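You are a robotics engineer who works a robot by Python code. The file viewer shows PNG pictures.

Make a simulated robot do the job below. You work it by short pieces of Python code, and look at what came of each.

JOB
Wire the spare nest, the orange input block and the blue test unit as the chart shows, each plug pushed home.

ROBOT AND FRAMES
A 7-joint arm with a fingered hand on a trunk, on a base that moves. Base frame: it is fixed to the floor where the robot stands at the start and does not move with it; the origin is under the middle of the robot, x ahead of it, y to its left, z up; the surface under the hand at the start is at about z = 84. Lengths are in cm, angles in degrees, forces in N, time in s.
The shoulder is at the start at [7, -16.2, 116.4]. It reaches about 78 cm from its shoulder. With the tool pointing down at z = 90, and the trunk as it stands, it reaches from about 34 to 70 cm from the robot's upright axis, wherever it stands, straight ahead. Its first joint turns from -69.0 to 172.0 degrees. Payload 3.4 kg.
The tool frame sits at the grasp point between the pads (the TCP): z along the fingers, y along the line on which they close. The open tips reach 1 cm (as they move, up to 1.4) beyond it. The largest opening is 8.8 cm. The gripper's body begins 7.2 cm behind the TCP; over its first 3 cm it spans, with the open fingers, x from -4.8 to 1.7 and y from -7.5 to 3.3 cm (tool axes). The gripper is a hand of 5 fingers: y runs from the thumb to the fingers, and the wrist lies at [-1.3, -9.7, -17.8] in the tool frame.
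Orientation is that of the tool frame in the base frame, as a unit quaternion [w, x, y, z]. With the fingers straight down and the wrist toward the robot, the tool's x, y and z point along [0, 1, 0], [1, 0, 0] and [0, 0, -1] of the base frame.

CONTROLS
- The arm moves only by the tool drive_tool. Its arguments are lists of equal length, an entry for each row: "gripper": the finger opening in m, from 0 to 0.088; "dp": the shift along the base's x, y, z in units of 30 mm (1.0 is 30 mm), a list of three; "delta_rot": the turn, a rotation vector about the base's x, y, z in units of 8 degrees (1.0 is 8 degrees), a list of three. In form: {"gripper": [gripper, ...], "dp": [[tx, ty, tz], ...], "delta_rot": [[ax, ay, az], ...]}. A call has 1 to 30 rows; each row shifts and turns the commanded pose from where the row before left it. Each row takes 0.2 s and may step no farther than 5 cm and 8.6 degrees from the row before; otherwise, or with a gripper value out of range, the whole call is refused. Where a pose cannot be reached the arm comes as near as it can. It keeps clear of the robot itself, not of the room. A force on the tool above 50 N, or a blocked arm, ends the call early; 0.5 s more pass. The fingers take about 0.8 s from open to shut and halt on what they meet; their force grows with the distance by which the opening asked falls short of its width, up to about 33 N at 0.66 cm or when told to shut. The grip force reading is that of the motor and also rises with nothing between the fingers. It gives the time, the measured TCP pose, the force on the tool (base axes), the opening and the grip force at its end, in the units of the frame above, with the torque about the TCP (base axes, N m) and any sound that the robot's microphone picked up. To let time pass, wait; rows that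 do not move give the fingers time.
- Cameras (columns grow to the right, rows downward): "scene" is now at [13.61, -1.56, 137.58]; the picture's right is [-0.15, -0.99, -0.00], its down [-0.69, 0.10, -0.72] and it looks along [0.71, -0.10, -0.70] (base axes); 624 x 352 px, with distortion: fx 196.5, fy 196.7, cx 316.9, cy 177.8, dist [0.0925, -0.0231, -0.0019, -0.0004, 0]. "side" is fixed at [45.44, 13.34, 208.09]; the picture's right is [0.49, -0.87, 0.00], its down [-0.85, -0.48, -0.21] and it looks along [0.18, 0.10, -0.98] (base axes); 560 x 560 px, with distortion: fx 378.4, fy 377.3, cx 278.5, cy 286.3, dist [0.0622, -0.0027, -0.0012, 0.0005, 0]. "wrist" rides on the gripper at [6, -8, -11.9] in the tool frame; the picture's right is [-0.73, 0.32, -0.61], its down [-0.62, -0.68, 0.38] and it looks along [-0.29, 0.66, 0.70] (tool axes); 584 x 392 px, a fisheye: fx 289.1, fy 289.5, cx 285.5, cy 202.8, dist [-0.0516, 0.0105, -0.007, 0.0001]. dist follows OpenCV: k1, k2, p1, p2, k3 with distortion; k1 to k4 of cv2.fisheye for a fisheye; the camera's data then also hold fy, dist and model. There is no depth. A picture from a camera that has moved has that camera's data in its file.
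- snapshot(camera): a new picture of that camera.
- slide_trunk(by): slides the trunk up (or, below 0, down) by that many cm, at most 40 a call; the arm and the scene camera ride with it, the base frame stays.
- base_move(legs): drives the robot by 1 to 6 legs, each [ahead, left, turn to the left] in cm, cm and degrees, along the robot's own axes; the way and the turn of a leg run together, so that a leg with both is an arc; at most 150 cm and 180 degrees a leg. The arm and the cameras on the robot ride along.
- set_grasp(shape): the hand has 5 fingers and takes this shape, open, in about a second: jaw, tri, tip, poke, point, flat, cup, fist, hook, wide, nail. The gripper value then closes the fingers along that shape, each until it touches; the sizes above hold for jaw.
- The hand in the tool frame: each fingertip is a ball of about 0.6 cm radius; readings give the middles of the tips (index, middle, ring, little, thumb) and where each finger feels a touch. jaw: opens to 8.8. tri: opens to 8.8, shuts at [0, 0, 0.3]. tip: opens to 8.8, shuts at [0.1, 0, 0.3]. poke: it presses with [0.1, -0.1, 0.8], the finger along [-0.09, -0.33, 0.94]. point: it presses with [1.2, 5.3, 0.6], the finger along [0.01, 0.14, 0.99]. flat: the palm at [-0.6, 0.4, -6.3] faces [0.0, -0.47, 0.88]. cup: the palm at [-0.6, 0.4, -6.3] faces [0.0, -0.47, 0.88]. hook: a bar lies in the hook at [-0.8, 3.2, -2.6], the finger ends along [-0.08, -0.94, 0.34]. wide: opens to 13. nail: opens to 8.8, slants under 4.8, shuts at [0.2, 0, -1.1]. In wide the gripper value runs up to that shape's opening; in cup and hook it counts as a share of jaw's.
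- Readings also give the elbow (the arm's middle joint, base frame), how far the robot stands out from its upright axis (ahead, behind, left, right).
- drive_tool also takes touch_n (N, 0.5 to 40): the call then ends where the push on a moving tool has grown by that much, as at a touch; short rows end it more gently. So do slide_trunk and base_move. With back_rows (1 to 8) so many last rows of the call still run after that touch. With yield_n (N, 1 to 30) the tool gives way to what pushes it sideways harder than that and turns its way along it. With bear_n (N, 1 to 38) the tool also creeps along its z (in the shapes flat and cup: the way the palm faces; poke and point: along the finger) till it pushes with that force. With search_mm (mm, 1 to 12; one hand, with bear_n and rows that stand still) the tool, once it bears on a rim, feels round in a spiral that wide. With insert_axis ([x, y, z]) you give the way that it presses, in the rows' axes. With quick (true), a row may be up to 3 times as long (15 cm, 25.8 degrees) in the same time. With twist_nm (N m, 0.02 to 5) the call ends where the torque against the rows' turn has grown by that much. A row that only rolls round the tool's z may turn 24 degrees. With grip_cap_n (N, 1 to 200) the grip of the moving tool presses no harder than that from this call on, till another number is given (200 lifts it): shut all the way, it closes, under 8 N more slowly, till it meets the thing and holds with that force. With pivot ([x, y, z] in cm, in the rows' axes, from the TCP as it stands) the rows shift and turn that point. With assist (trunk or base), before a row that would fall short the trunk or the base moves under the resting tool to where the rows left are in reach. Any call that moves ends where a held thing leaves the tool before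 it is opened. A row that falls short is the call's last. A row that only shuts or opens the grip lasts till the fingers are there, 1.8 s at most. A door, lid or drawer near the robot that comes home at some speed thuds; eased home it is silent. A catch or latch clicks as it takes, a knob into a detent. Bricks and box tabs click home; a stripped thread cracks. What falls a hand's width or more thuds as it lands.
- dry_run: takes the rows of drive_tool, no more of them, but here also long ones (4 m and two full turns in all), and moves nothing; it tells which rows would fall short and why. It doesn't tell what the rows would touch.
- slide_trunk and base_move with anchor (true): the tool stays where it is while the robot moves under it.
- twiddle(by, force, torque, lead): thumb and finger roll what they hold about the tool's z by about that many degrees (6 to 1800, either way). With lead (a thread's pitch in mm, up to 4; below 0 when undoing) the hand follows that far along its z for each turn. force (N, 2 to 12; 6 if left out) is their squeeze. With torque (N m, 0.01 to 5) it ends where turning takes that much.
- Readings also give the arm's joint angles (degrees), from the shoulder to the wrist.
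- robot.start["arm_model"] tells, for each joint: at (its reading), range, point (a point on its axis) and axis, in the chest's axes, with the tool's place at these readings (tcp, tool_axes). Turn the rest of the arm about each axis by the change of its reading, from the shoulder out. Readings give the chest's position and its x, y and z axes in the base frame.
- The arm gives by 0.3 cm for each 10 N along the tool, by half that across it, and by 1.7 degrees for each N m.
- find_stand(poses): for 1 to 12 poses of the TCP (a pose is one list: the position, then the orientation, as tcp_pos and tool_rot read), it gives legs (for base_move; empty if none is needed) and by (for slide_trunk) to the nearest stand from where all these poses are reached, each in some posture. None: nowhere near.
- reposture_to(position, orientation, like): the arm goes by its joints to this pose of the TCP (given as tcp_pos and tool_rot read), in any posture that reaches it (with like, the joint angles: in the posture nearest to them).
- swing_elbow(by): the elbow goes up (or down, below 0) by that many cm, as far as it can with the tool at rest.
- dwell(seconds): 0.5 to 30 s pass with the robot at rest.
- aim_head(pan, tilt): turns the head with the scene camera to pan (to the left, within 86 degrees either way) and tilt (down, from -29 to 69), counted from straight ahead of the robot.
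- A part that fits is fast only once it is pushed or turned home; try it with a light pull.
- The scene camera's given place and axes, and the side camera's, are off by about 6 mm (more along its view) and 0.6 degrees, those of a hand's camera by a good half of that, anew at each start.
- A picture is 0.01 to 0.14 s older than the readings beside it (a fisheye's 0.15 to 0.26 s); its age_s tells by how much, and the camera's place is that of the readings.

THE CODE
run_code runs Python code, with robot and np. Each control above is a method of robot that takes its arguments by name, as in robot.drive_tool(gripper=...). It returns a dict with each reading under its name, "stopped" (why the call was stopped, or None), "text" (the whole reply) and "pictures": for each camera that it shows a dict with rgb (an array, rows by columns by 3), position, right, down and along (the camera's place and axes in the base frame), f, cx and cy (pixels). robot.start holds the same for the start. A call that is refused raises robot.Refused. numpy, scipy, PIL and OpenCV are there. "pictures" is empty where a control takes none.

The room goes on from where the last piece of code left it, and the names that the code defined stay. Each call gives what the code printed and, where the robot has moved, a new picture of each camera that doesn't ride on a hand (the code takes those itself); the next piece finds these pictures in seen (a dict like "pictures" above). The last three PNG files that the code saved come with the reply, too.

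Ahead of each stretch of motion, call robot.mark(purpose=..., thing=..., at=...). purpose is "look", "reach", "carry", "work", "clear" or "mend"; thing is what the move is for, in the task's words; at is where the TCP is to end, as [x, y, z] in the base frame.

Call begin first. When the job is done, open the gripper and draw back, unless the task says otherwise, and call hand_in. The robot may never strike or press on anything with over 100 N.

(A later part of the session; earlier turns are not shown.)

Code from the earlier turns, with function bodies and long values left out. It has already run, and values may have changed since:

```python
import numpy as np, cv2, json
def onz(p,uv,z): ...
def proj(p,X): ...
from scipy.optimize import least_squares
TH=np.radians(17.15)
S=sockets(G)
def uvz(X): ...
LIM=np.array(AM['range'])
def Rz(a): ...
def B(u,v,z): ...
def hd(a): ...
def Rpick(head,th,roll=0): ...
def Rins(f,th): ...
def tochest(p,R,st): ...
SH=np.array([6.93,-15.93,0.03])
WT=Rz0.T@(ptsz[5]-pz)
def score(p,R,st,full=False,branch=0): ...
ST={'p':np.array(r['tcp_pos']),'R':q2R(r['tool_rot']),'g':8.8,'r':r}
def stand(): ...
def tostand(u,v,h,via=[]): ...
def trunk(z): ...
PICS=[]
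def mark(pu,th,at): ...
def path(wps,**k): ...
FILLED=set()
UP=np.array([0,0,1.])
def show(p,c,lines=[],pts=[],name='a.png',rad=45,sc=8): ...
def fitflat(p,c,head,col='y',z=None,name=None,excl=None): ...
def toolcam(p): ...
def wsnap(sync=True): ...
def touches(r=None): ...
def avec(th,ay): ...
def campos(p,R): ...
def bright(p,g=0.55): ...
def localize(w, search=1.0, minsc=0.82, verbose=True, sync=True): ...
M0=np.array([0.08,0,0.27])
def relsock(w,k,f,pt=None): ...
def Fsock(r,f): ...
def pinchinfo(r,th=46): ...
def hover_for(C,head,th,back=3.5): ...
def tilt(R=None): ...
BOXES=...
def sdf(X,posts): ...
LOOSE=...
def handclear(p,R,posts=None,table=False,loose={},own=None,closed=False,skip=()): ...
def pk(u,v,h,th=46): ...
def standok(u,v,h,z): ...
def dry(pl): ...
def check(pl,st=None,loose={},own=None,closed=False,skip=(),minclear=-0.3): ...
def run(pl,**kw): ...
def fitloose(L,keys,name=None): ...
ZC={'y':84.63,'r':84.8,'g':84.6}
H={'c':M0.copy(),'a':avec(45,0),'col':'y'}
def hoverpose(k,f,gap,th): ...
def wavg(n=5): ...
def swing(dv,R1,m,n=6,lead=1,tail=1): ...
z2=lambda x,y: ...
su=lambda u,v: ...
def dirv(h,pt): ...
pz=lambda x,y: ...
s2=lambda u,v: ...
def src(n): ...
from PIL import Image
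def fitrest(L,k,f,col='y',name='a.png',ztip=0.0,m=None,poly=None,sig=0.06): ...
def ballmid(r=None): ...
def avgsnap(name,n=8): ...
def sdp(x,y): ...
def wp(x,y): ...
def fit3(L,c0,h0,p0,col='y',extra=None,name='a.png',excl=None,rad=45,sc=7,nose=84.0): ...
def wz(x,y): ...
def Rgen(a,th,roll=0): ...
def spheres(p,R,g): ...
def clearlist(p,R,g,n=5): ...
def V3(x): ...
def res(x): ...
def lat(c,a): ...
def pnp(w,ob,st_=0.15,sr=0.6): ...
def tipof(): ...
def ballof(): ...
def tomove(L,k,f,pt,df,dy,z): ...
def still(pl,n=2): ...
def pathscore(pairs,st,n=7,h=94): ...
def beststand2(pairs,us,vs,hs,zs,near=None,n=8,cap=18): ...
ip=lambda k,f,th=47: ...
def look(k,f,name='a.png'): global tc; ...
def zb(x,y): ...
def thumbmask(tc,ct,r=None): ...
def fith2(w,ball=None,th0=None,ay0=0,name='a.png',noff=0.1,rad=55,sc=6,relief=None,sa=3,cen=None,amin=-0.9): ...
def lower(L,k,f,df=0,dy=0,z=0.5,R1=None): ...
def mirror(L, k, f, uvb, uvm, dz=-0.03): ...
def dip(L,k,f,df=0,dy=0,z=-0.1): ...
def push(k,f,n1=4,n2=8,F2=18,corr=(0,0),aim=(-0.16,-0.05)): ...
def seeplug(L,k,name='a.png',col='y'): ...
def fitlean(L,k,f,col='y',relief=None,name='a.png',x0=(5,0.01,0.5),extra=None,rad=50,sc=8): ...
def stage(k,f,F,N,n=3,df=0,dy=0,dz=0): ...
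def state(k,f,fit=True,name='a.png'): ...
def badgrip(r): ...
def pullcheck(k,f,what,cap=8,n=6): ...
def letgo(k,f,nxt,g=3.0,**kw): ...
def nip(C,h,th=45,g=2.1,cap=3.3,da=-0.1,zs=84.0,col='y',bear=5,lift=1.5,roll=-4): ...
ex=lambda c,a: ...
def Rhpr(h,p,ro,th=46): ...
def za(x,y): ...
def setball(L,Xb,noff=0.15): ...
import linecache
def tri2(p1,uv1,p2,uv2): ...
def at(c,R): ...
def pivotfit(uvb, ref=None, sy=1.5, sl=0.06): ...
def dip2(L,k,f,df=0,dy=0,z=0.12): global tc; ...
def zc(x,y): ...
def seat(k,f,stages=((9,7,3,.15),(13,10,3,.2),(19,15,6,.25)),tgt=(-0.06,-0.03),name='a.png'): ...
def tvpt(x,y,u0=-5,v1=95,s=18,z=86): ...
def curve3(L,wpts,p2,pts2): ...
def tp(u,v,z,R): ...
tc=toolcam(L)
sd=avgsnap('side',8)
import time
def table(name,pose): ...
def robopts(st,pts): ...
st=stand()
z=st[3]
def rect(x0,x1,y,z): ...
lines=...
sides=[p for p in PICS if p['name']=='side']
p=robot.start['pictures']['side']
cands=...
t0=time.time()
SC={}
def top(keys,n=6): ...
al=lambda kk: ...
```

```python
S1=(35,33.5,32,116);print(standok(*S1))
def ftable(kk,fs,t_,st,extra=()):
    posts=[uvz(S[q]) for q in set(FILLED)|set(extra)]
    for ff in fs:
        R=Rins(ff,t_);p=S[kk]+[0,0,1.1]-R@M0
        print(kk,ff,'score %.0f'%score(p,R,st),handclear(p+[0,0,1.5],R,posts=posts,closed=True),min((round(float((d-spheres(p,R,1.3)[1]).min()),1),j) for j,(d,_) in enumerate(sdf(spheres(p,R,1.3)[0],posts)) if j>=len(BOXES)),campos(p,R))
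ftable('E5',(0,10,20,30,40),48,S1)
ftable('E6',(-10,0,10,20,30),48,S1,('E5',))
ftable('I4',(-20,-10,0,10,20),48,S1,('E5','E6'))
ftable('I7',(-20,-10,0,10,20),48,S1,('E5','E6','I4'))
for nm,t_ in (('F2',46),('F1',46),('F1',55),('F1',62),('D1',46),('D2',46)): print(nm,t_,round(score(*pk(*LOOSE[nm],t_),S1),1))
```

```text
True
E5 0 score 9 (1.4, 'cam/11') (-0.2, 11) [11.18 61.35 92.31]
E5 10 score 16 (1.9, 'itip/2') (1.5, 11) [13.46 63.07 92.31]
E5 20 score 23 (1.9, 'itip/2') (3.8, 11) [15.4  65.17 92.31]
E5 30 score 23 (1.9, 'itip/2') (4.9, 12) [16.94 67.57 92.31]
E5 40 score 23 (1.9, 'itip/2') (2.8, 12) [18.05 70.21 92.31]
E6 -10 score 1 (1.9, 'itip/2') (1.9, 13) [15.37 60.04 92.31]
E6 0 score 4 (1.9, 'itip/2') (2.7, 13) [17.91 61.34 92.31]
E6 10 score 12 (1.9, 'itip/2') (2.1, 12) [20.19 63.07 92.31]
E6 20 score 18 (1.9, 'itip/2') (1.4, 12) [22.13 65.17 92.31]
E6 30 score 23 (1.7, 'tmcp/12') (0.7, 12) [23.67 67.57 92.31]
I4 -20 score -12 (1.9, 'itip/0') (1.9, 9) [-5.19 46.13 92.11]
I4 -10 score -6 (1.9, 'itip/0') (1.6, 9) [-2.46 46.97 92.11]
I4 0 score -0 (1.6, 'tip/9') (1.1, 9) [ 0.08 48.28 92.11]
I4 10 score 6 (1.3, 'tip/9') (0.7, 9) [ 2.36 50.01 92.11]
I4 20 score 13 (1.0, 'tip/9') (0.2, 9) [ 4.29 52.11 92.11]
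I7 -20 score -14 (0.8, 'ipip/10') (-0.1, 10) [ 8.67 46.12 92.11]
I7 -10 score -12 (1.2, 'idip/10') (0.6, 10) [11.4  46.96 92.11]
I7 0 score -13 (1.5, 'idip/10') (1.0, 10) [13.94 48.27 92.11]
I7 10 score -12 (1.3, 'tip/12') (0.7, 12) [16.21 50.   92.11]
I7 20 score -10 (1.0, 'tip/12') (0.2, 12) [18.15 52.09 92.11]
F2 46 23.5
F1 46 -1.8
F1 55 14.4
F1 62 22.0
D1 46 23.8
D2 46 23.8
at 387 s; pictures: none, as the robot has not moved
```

```python
def prepose(p,R,stN,stC=None):
    # pose to take now so that the base and trunk carry the tool to (p,R)
    stC=stC or stand();pc,Rc_=tochest(p,R,stN);Rb=Rz(stC[2]+np.degrees(TH));return B(stC[0],stC[1],stC[3])+Rb@pc,Rb@Rc_
th=46;key='F2';h=LOOSE[key][2];C=B(*LOOSE[key][:2],ZC['y'])
ph,Rh=hover_for(C,h,th,5.0);pp,Rp=prepose(ph,Rh,S1);print(uvz(pp),uvz(ph))
p0=ST['p'].copy();R0=ST['R'].copy()
pl=[(p0,R0,3.5)]*2+path([(p0+B(1.5,0,5),R0,3.5),(B(44,64,100),Rpick(140,52),2.1),(pp,Rp,2.1)],p0=p0,R0=R0,g0=3.5,blend=4)
check(pl);print([round(float(score(p,R,stand()))) for p,R,_ in pl])
```

```text
[21.63 78.23 96.69] [ 36.62 101.2   88.37]
n 18 min score 8.4 clear (5.1, 'ttip/13') at row 17
[12, 12, 11, 9, 8, 9, 8, 10, 11, 15, 20, 24, 24, 24, 24, 24, 24, 22]
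at 387 s; pictures: scene, side
```

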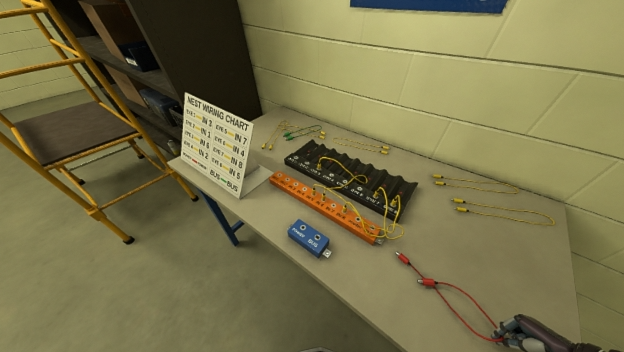

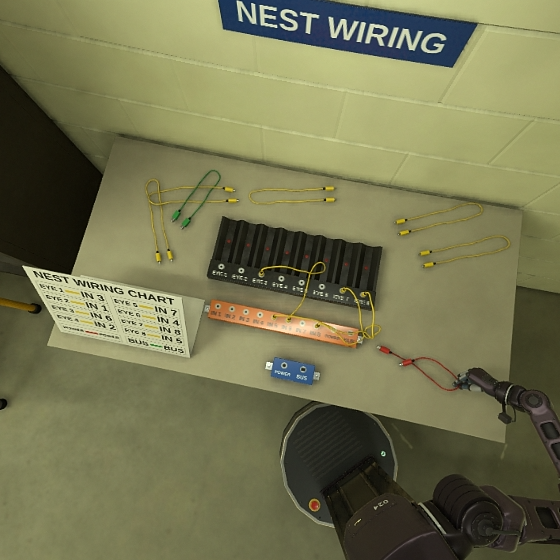

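```python
mark('clear','red lead',p0+B(1.5,0,5));run(pl[:5])
w=wsnap(False);r_=w['rgb'].astype(int);print(ST['r']['fingertips'][0],touches(ST['r']))
show(bright(toolcam(w),0.7),M0,name='a.png',rad=110,sc=3)
ok=not any(touches(ST['r']) or [])
if ok: mark('reach','yellow plug of the far right lead',ph);run(pl[5:])
```

```text
t 389.4 uvz [54.74 54.07 92.11] err [-0.18  0.07  0.17] [ 0.05 -0.11 -0.04] F [-0.3, -0.2, -0.7] open 3.5 0.1 q [ 102.  138. -125.  103.  125.  -52.  -43.] stop None
   | joints allow a turn about the tool's z of: [30.0, -60.0]
[0.03, 2.49, 0.4] None
t 393.2 uvz [21.39 78.13 96.7 ] err [-0.17  0.2   0.01] [-0.08 -0.02  0.23] F [-0.5, -0.4, 0.0] open 3.5 0.0 q [  74.   63. -100.   54.  162.  -43.  -31.] stop None
   | joints allow a turn about the tool's z of: [100.0, -20.0]
at 393 s; pictures: scene, side, a.png
```

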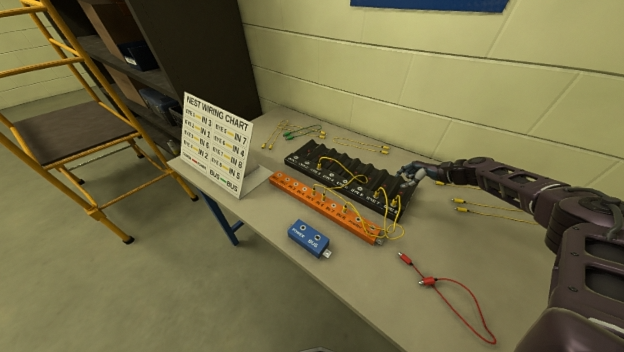

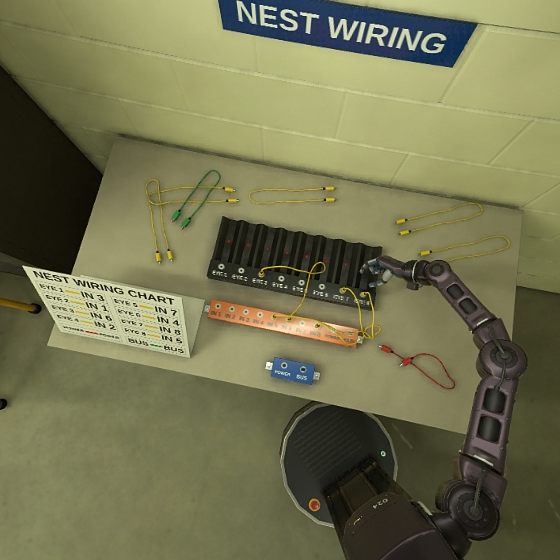

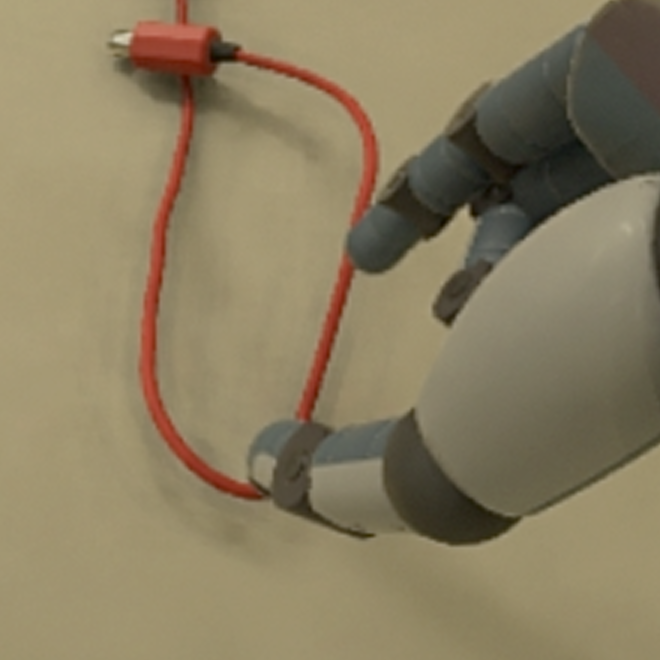

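```python
r=tostand(*S1[:3])
sd=avgsnap('side',4);show(bright(sd,0.55),onz(sd,[380,400],84)[0],[proj(sd,robopts(stand(),rect(-24,-6,14,84)))],name='a.png',rad=130,sc=3);
```

```text
t 395.5 uvz [ 36.59 101.04  96.72] err [0. 0. 0.] [0. 0. 0.] F [0.6, -0.8, 0.1] open 3.5 0.0 q [  74.   63. -100.   55.  162.  -43.  -31.] stop None
stand [ 35.   33.5  32.2 124.1]
at 395 s; pictures: scene, side, a.png
```

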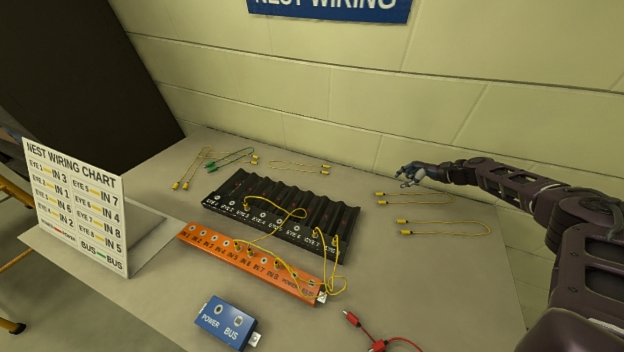

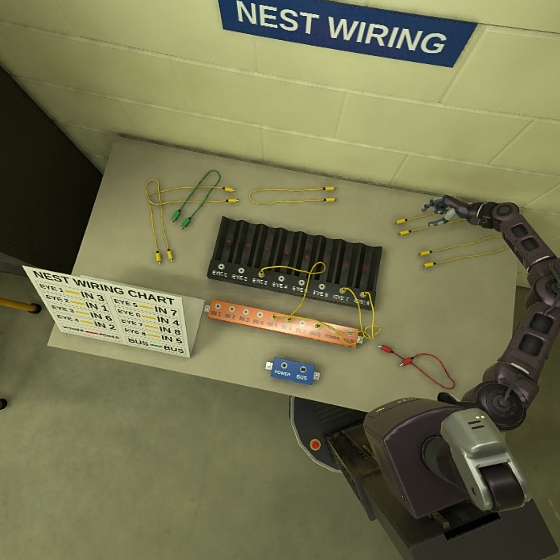

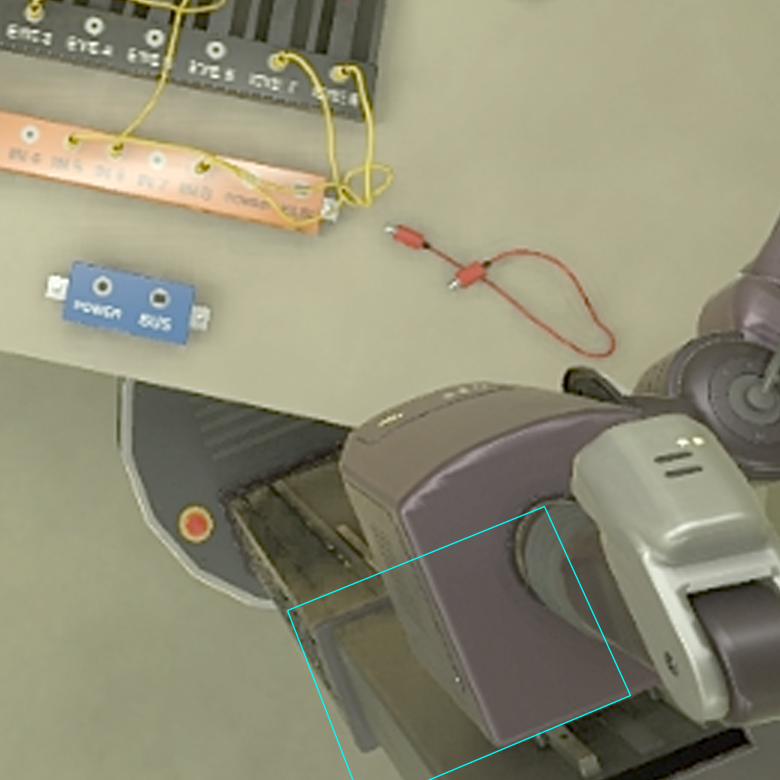

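```python
stA=(35.1,11.9,44.8,124.3);stB=stand()
def chesttri(ua,ub):
    s=least_squares(lambda x:np.r_[proj(sd,robopts(stA,[[x[0],x[1],stA[3]+x[2]]]))[0]-ua,proj(sd,robopts(stB,[[x[0],x[1],stB[3]+x[2]]]))[0]-ub],[5,0,-20.]);return s.x.round(1),s.fun.round(1)
print('lamp',chesttri([358.4,522.1],[379.7,409.7]))
print('corner',chesttri([347.2,526],[363.3,419]))
print('label',chesttri([381.5,505.3],[406,400]))
print('top front left',chesttri([384,560],[383.5,438]))
show(bright(sd,0.5),onz(sd,[400,440],84)[0],name='a.png',rad=80,sc=6);
```

```text
lamp (array([12.5,  3.1, -9.4]), array([-0.2, -0. ,  0.2,  0.1]))
corner (array([ 10.3,   6.2, -17.1]), array([-0.9, -0.2,  0.9,  0.4]))
label (array([12.7, -3.2, -8.5]), array([ 0.4,  0.1, -0.4, -0.2]))
top front left (array([ 5.9,  3.8, -7.8]), array([-7.9, -1.4,  7.7,  3.3]))
at 395 s; pictures: a.png
```

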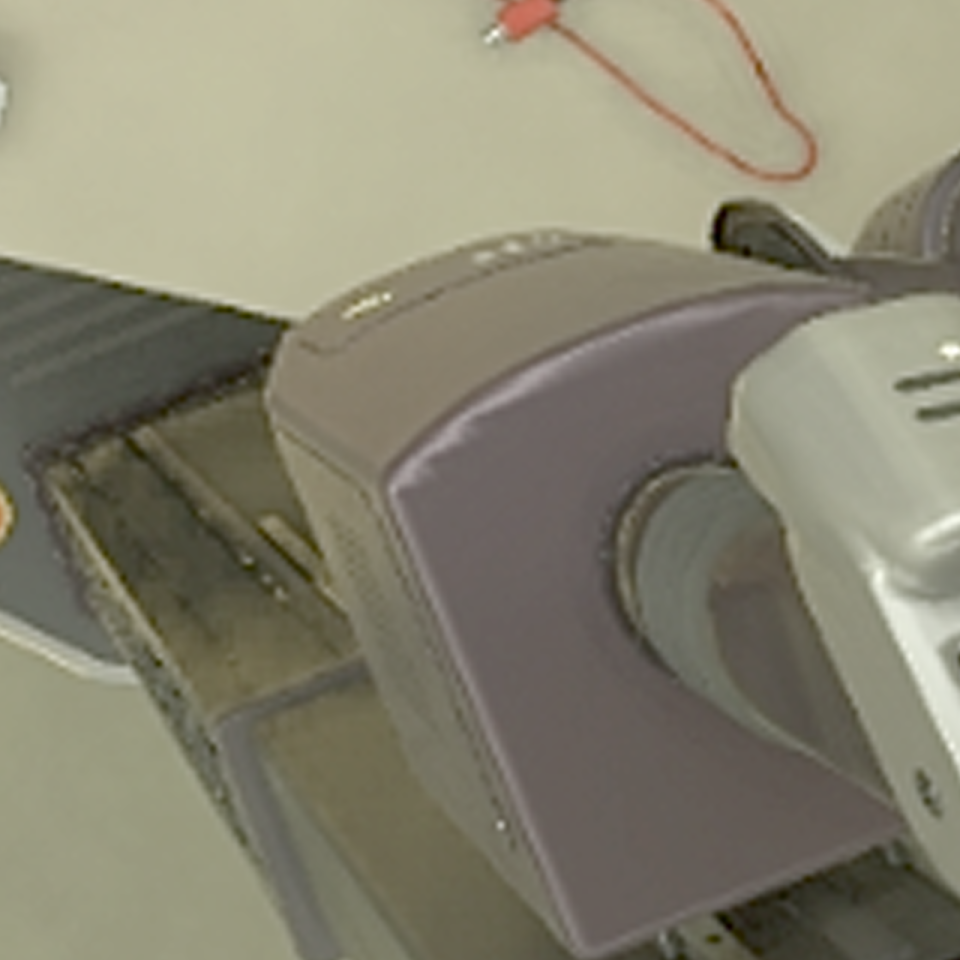

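```python
r=trunk(116)
L=localize(wavg(3));fitloose(L,['F1','F2'],None);show(bright(L,0.8),C,name='a.png',rad=70,sc=6)
R=Rpick(h,th);pl=path([(C-R@M0,R,2.1)]);print(dry(pl))
```

```text
t 397.1 uvz [ 36.39 101.11  88.88] err [0. 0. 0.] [0. 0. 0.] F [-0.2, 0.3, 0.0] open 3.5 0.0 q [  74.   63. -100.   55.  162.  -43.  -31.] stop None
no rings
F1 [ 31.4  103.37  84.63] 114.3 0.57
F2 [33.25 99.54 84.63] 115.5 0.27
True
at 397 s; pictures: scene, side, a.png
```

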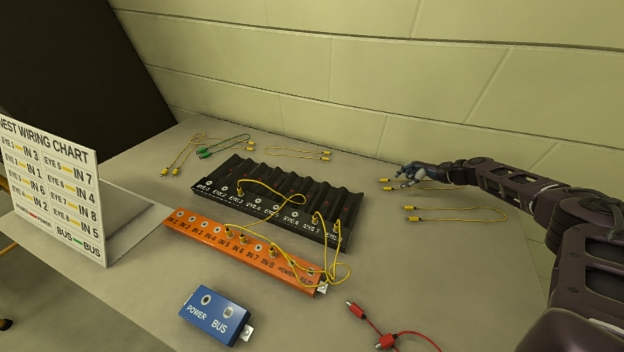

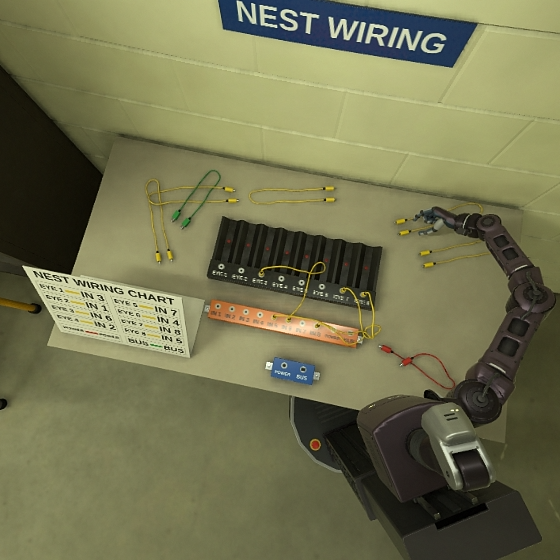

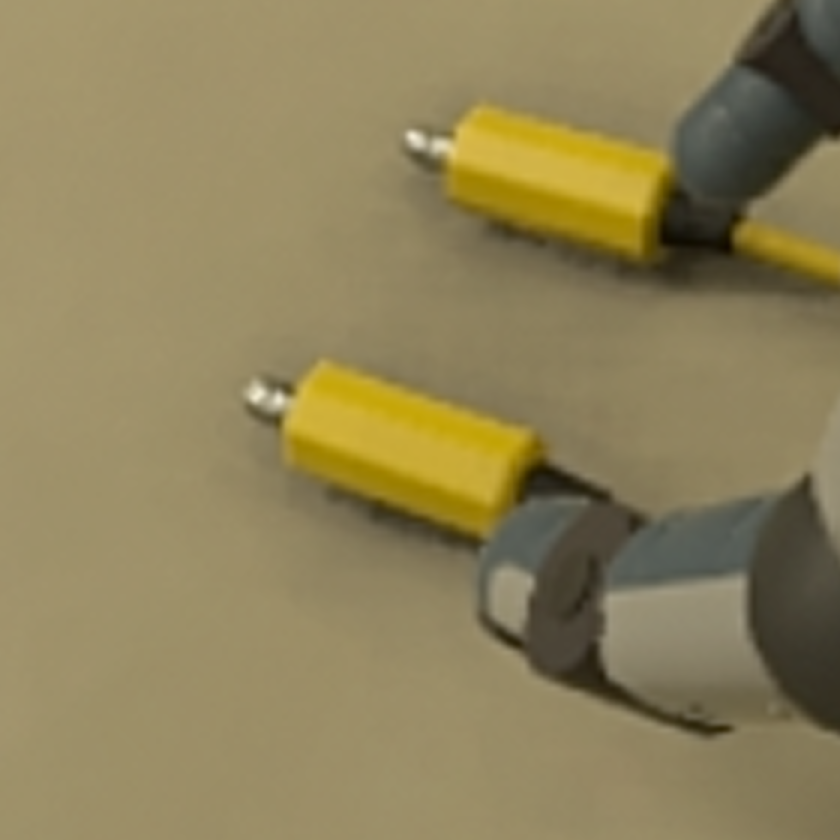

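```python
C,h,e=fitflat(L,B(33.25,99.54,ZC['y']),115.5);LOOSE['F1']=(31.4,103.4,114.3)
mark('reach','yellow plug of the far right lead',C)
r,L=nip(C,h,th=46,g=2.1,cap=3.3,da=-0.1,bear=5,lift=1.5,roll=0)
def inhand(name='a.png'):
    global tc
    L=localize(wavg(2),verbose=False);tc=toolcam(L);show(bright(tc,0.7),M0+avec(46,0)*1.2,[],[proj(tc,ballof())],name,rad=55,sc=8);return L
run([(ST['p'],ST['R'],0)]) if False else None
L=inhand()
```

```text
t 398.3 uvz [33.46 99.74 84.95] err [-0.04  0.06 -0.17] [0.12 0.13 0.29] F [1.3, -0.3, 3.3] open 1.9 0.0 q [ 64.  62. -91.  59. 157. -34. -28.] stop None
   | touch: [[-0.36, 1.57, 0.85], -, -, -, [-0.39, -1.78, 1.07]]
   | joints allow a turn about the tool's z of: [100.0, -30.0]
t 400.1 uvz [33.44 99.77 84.97] err [-0.02  0.09 -0.15] [0.23 0.13 0.21] F [0.0, -0.3, 5.0] open 0.53 3.4 q [ 64.  62. -90.  59. 157. -34. -28.] stop None
   | mean force: [0.5, -0.15, 4.74]
   | touch: [[-0.01, 0.86, 0.66], -, -, -, [0.02, -0.94, 0.5]]
   | joints allow a turn about the tool's z of: [100.0, -30.0]
   index centre f 0.11 y 1.00 a 0.03 contact-centre f 0.23 y -0.14 a 0.18
   thumb centre f 0.00 y -1.14 a 0.07 contact-centre f 0.21 y 0.20 a 0.05
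no rings
expected c [ 0.02 -0.18  0.42] ay [ 1.2 -2.8]
t 401.3 uvz [33.37 99.75 86.3 ] err [ 0.03 -0.01 -0.17] [-0.35 -0.01  0.14] F [-0.5, 0.5, -0.6] open 0.51 2.5 q [ 65.  63. -89.  62. 152. -34. -23.] stop None
   | touch: [[0.0, 0.52, 0.44], -, -, -, [0.03, -0.68, 0.28]]
   | joints allow a turn about the tool's z of: [100.0, -30.0]
   index centre f 0.11 y 1.00 a 0.03 contact-centre f 0.06 y -0.48 a 0.03
   thumb centre f 0.00 y -1.14 a 0.07 contact-centre f 0.04 y 0.46 a -0.10
no rings
at 401 s; pictures: scene, side, a.png
```

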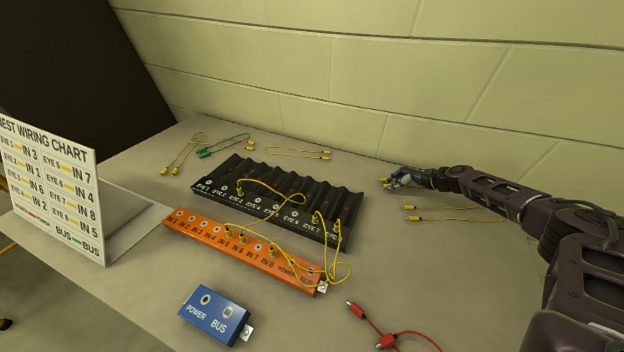

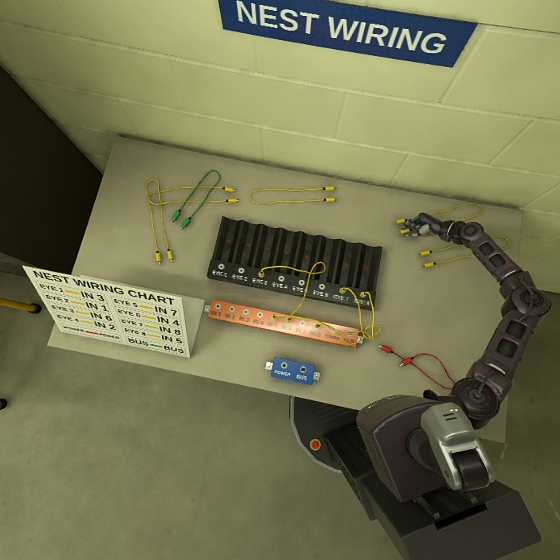

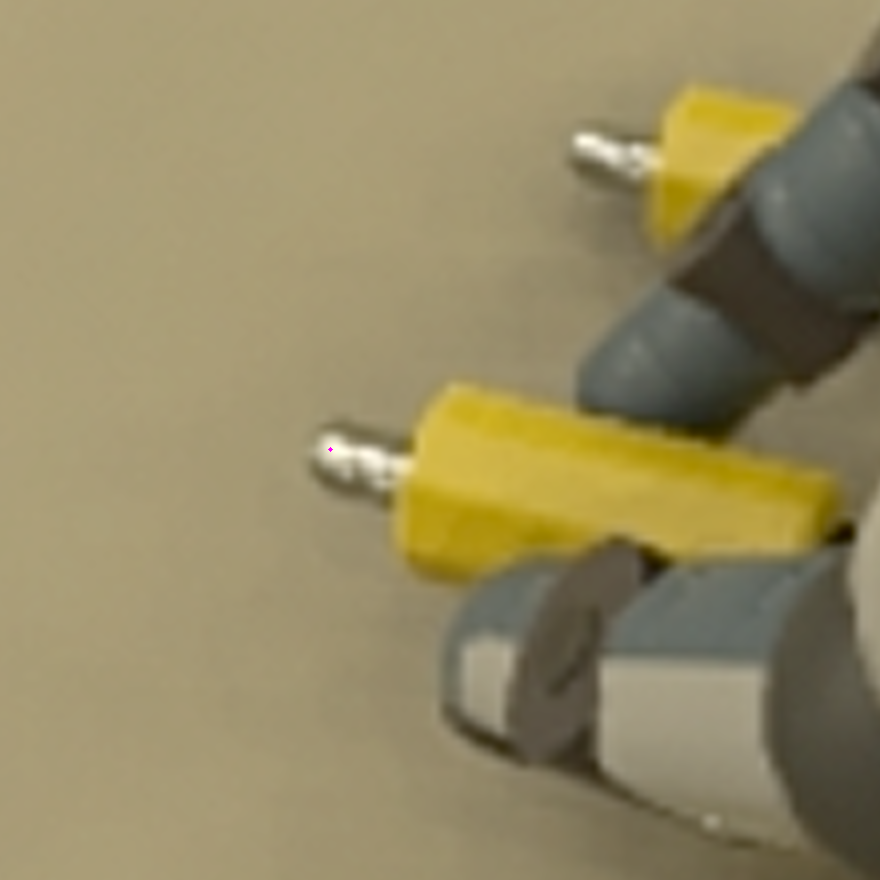

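```python
x=fith2(L,zb(345,459),46,0,sa=1.5,name=None);Href=(H['c'].copy(),H['a'].copy());LOOSE.pop('F2')
def carrypath(k,f,h,th,zs=(90,95,95.5),ss=(0.2,0.52,0.82),via=None,gap=1.0,v=3.2,hs=None,prs=((6,12),(26,42),(45,70))):
    c0=ST['p']+ST['R']@M0;ph,Rh=hoverpose(k,f,gap,th);sg=np.sign(th);hs=hs or [h]*4
    ro=((f-hs[3]-180)*sg+180)%360-180;print('roll',ro);wps=[]
    for i,(s,z,(pt,rl)) in enumerate(zip(ss,zs,prs)):
        c=c0+(S[k]-c0)*s if via is None else B(*via[i],0);c[2]=z;R=Rhpr(hs[i],pt,rl*ro/88,th);wps.append((c-R@M0,R,0))
    R=Rhpr(hs[3],74,ro*0.98,th);c=S[k]+(c0-S[k])*[0.03,0.03,0]+[0,0,5.6];wps+=[(c-R@M0,R,0),(ph,Rh,0)]
    return still(path(wps,blend=2.0,v=v))
k='E5';f=25;th=48
pl=carrypath(k,f,h,th);mark('carry','yellow plug to EYE5',pl[-1][0]);check(pl,closed=True,loose=LOOSE)
r=run(pl);L=look(k,f)
```

```text
in hand c [-0.12 -0.12  0.37] theta 46.2 ay -1.5 W 1.33 cost 4.6 along -0.12
roll 89.47941352398556
n 24 min score 23.2 clear (2.5, 'itip/2') at row 21
t 407.5 uvz [ 2.62 74.89 90.57] err [ 0.18 -0.1  -0.02] [0.31 0.05 0.08] F [0.4, -0.4, 0.0] open 0.48 2.8 q [ 56.  27. -76. 112.  19. -56. -10.] stop None
   | mean force: [0.11, 0.28, -0.23]
   | touch: [[0.2, 0.57, 0.39], -, -, -, [-0.03, -0.8, 0.45]]
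   | joints allow a turn about the tool's z of: [100.0, -150.0]
   index centre f 0.11 y 1.00 a 0.02 contact-centre f -0.11 y -0.43 a 0.15
   thumb centre f 0.00 y -1.14 a 0.07 contact-centre f 0.20 y 0.34 a -0.03
rings ['E2', 'E4', 'E6', 'I2', 'I3'] shift uvz [-0.11 -0.02 -0.22] rot [ 0.   -0.03  0.01] rms px 0.11
ay [ 1.3 -5.5]
at 408 s; pictures: scene, side, a.png
```

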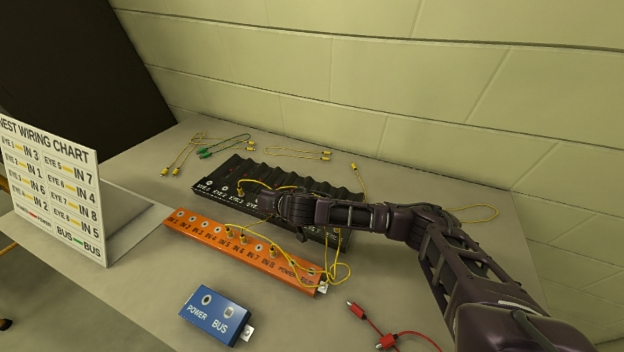

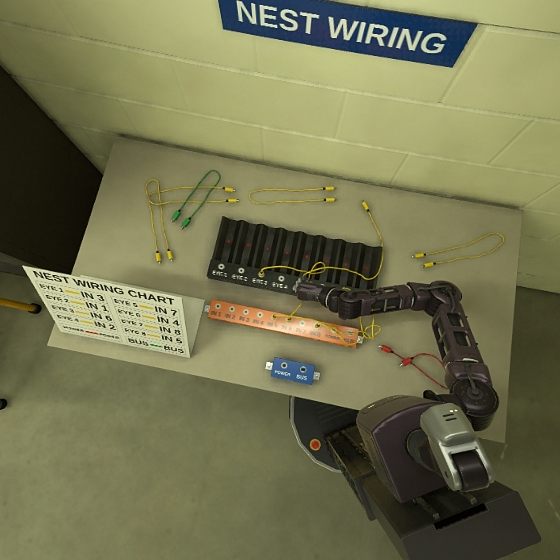

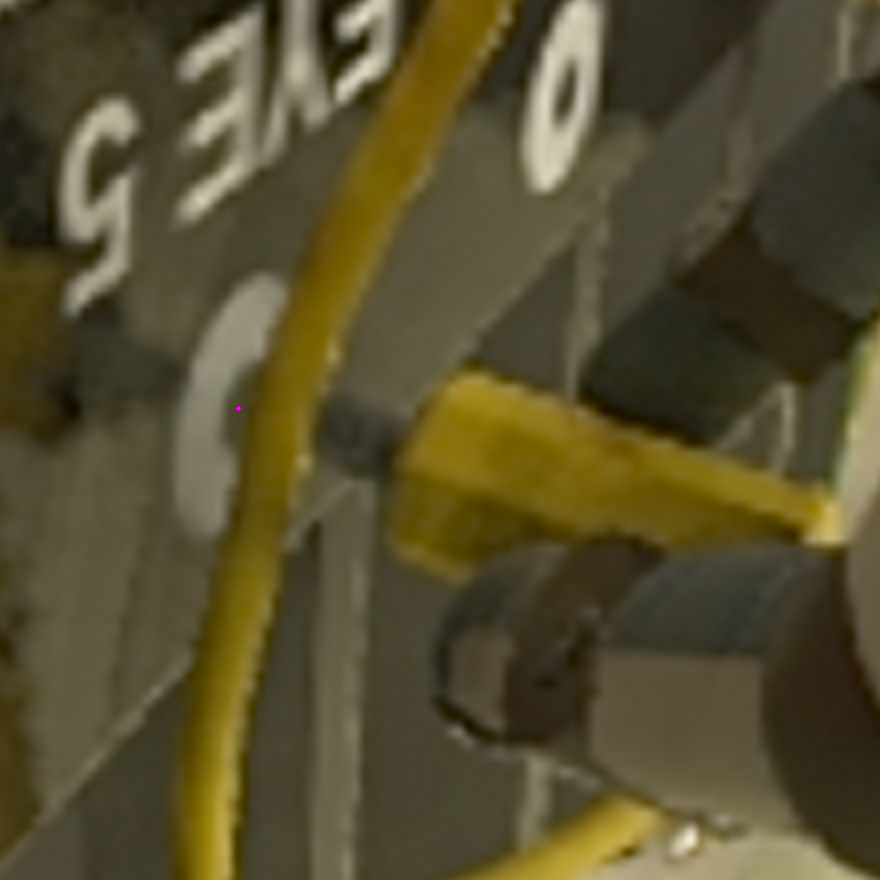

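```python
L=localize(wavg(8),verbose=False);tc=toolcam(L)
q=dict(tc);q['rgb']=np.clip((tc['rgb'].astype(float)-8)*2.6,0,255).astype(np.uint8)
show(q,M0+avec(46,0)*1.2,[],[],'a.png',rad=55,sc=8)
pivotfit(zb(342,432));print(relsock(L,k,f,ballof()),tilt());Hp=(H['c'].copy(),H['a'].copy())
x=fith2(L,zb(342,432),52,-1.5,sa=2.5,name=None);print(relsock(L,k,f,ballof()),tilt())
print(mirror(L,k,f,zb(342,432),zb(140,366)))
```

```text
pivot [ 8.57 -0.08  0.01 -0.   -0.  ] theta 54.8 ay -1.1 cost 0.1
[-0.18 -0.06  0.88] 6.564099525952314
in hand c [-0.12 -0.13  0.42] theta 54.6 ay -0.3 W 1.33 cost 6.8 along -0.12
[-0.16 -0.04  0.86] 6.398337698463617
[0.   0.08 0.79]
at 408 s; pictures: a.png
```

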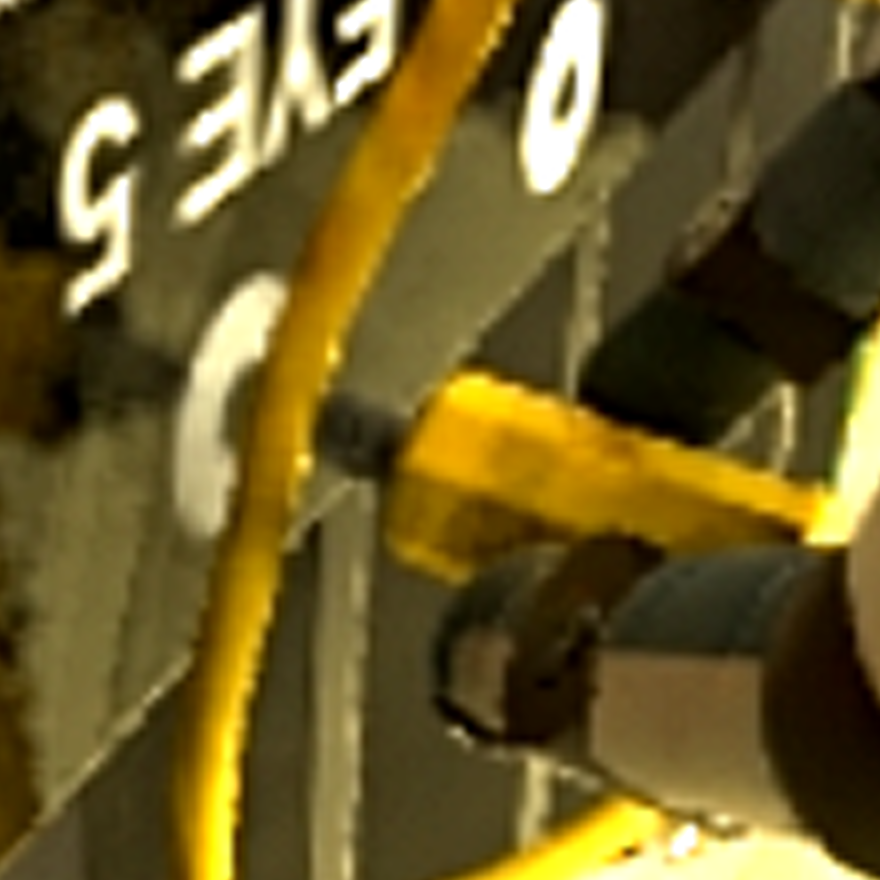

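```python
m=mirror(L,k,f,zb(342,432),zb(145,371));d=relsock(L,k,f,ballof());print(m,d)
e=0.55*m+0.45*d;Xb=S[k]+hd(f)*e[0]+hd(f+90)*e[1]+UP*e[2];setball(L,Xb,noff=0.12)
th=51;pl=lower(L,k,f,0,0,0.15,Rins(f,th));mark('work','yellow plug into EYE5',pl[-1][0]-[0,0,0.9]);r=run(pl);pinchinfo(r,th)
def near():
    global tc
    L=localize(wavg(3));tc=toolcam(L);print('F',Fsock(ST['r'],f),'model ball',relsock(L,k,f,ballof()),'pinch',relsock(L,k,f,ballmid()))
    show(bright(L,0.6),S[k]+[0,0,0.6],[],[proj(L,S[k]+np.outer([0,0.25],UP)),proj(tc,ballof())],'a.png',rad=24,sc=18);return L
L=near()
```

```text
[0.06 0.1  0.77] [-0.16 -0.04  0.86]
theta 49.6 ay 0.2 along -0.06
t 408.4 uvz [ 2.7  74.73 89.78] err [-0.05 -0.17  0.24] [0.03 0.19 0.14] F [0.3, -1.0, 1.8] open 0.48 2.8 q [ 54.  27. -77. 112.  14. -56. -10.] stop None
   | mean force: [0.66, -0.73, 1.93]
   | touch: [[-0.04, 0.61, 0.4], -, -, -, [0.0, -0.74, 0.43]]
   | joints allow a turn about the tool's z of: [100.0, -150.0]
   index centre f 0.12 y 1.00 a 0.02 contact-centre f 0.06 y -0.39 a -0.03
   thumb centre f 0.19 y -1.26 a -0.04 contact-centre f -0.01 y 0.52 a 0.08
rings ['E6'] shift uvz [-0.06 -0.15 -0.19] rot [ 0.02  0.01 -0.02] rms px 0.02
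F [-0.   -0.98  1.93] model ball [-0.2   0.1   0.22] pinch [-0.28  0.03  2.24]
at 409 s; pictures: scene, side, a.png
```

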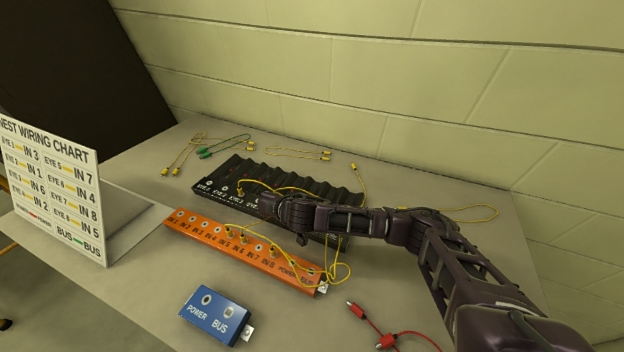

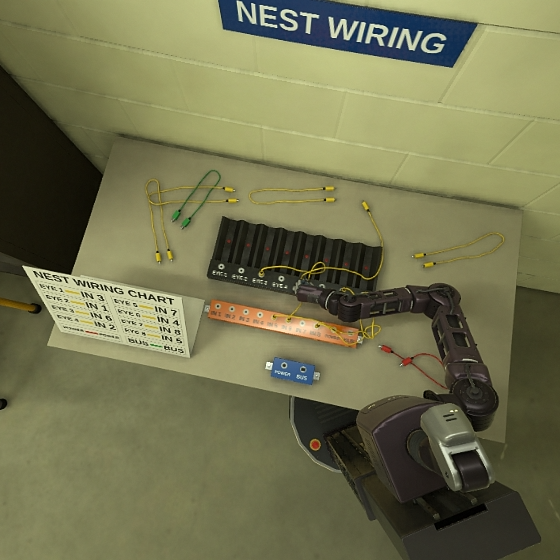

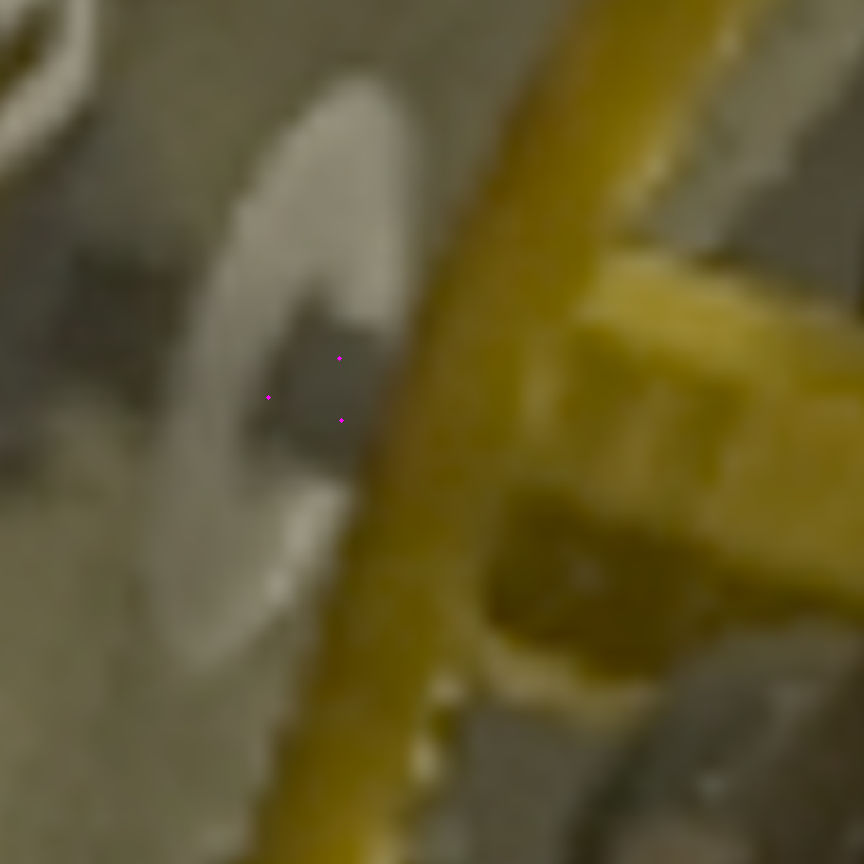

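```python
r=stage(k,f,4,4.5,n=3,dz=.15,df=0.08,dy=-0.05); L=near(); print(badgrip(r))
```

```text
t 409.4 uvz [ 2.51 74.7  89.65] err [-0.01  0.06  0.18] [ 0.    0.07 -0.01] F [-0.2, -1.4, 2.8] open 0.29 4.3 q [ 54.  27. -77. 112.  14. -55. -10.] stop None
   | mean force: [-0.04, -0.09, 2.61]
   | touch: [[-0.01, 0.6, 0.56], -, -, -, [-0.09, -0.7, 0.38]]
   | joints allow a turn about the tool's z of: [100.0, -150.0]
   index centre f 0.21 y 1.06 a 0.14 contact-centre f 0.08 y -0.46 a -0.03
   thumb centre f 0.06 y -1.14 a -0.03 contact-centre f 0.13 y 0.44 a -0.04
rings ['E6'] shift uvz [-0.05 -0.11 -0.12] rot [ 0.02  0.01 -0.01] rms px 0.02
F [-0.09 -0.04  2.61] model ball [-0.13  0.14  0.05] pinch [-0.23  0.16  2.  ]
False
at 409 s; pictures: scene, side, a.png
```

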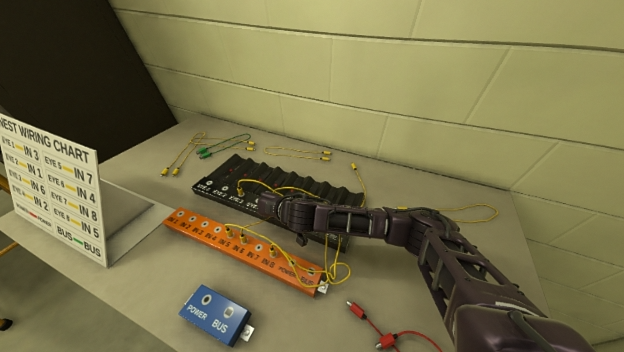

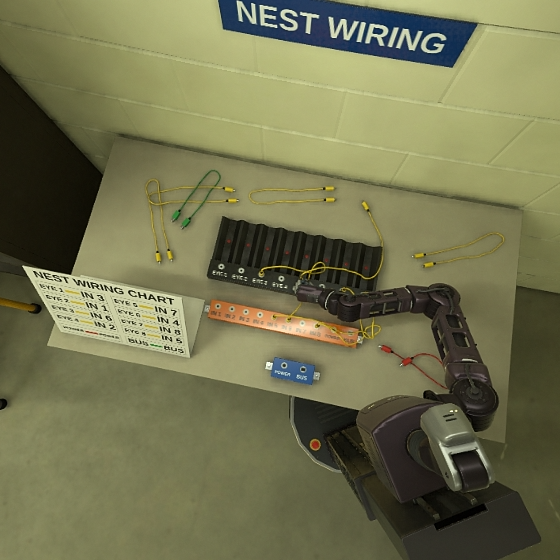

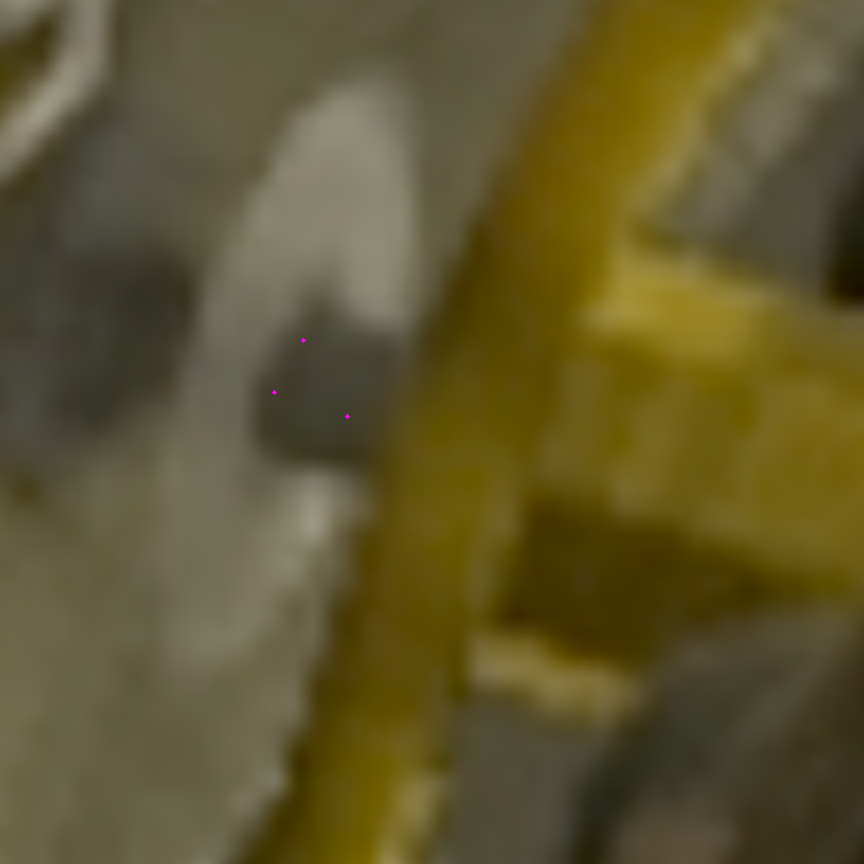

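```python
ok,L=seat(k,f,tgt=(-0.09,0.02))
```

```text
t 410.2 uvz [ 2.55 74.73 89.37] err [-0.06 -0.05  0.12] [0.02 0.01 0.15] F [-0.6, 0.4, 5.6] open 0.48 7.1 q [ 54.  27. -77. 112.  14. -55. -10.] stop None
   | mean force: [-0.5, 0.11, 6.01]
   | touch: [[0.05, 0.61, 0.38], -, -, -, [-0.04, -0.73, 0.43]]
   | joints allow a turn about the tool's z of: [100.0, -150.0]
   index centre f 0.11 y 1.06 a -0.01 contact-centre f -0.01 y -0.45 a 0.06
   thumb centre f 0.06 y -1.14 a -0.03 contact-centre f 0.14 y 0.41 a 0.04
F [-0.3   0.42  6.01] pinch [-0.14  0.06  1.83]
lean f 14.1 y 7.4 gap 0.47 W 1.34 cost 27.0 sd [5.69 3.95 0.07 0.04]
t 411.3 uvz [ 2.81 74.73 89.02] err [-0.04 -0.3   0.02] [ 0.25 -0.15 -0.  ] F [-0.7, 0.3, 11.2] open 0.35 9.8 q [ 53.  27. -77. 111.  13. -54. -10.] stop None
   | mean force: [-0.97, -0.56, 10.32]
   | touch: [[-0.08, 0.7, 0.46], -, -, -, [-0.16, -0.66, 0.42]]
   | joints allow a turn about the tool's z of: [90.0, -150.0]
   index centre f 0.11 y 1.06 a -0.01 contact-centre f 0.14 y -0.36 a 0.01
   thumb centre f 0.09 y -0.98 a -0.25 contact-centre f 0.18 y 0.32 a 0.16
F [-1.09  0.24 10.32] pinch [-0.36  0.08  1.77]
lean f 6.0 y 6.2 gap 0.67 W 1.36 cost 27.1 sd [4.84 3.13 0.06 0.04]
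t 413.1 uvz [ 2.69 74.66 88.89] err [-0.09 -0.06  0.11] [0.25 0.04 0.2 ] F [-3.4, -2.7, 15.3] open 0.38 15.1 q [ 53.  27. -77. 111.  12. -53. -10.] stop None
   | mean force: [-1.55, -1.99, 17.19]
   | touch: [[0.06, 0.67, 0.37], -, -, -, [-0.47, -0.64, 0.31]]
   | joints allow a turn about the tool's z of: [90.0, -150.0]
   index centre f 0.11 y 1.06 a -0.01 contact-centre f -0.02 y -0.39 a 0.06
   thumb centre f 0.18 y -0.98 a -0.41 contact-centre f 0.20 y 0.34 a 0.01
F [-2.48 -0.44 17.19] pinch [-0.12  0.2   1.44]
lean f 9.4 y 8.6 gap 0.58 W 1.33 cost 19.5 sd [1.09 0.35 0.02 0.04]
at 413 s; pictures: scene, side, a.png
```

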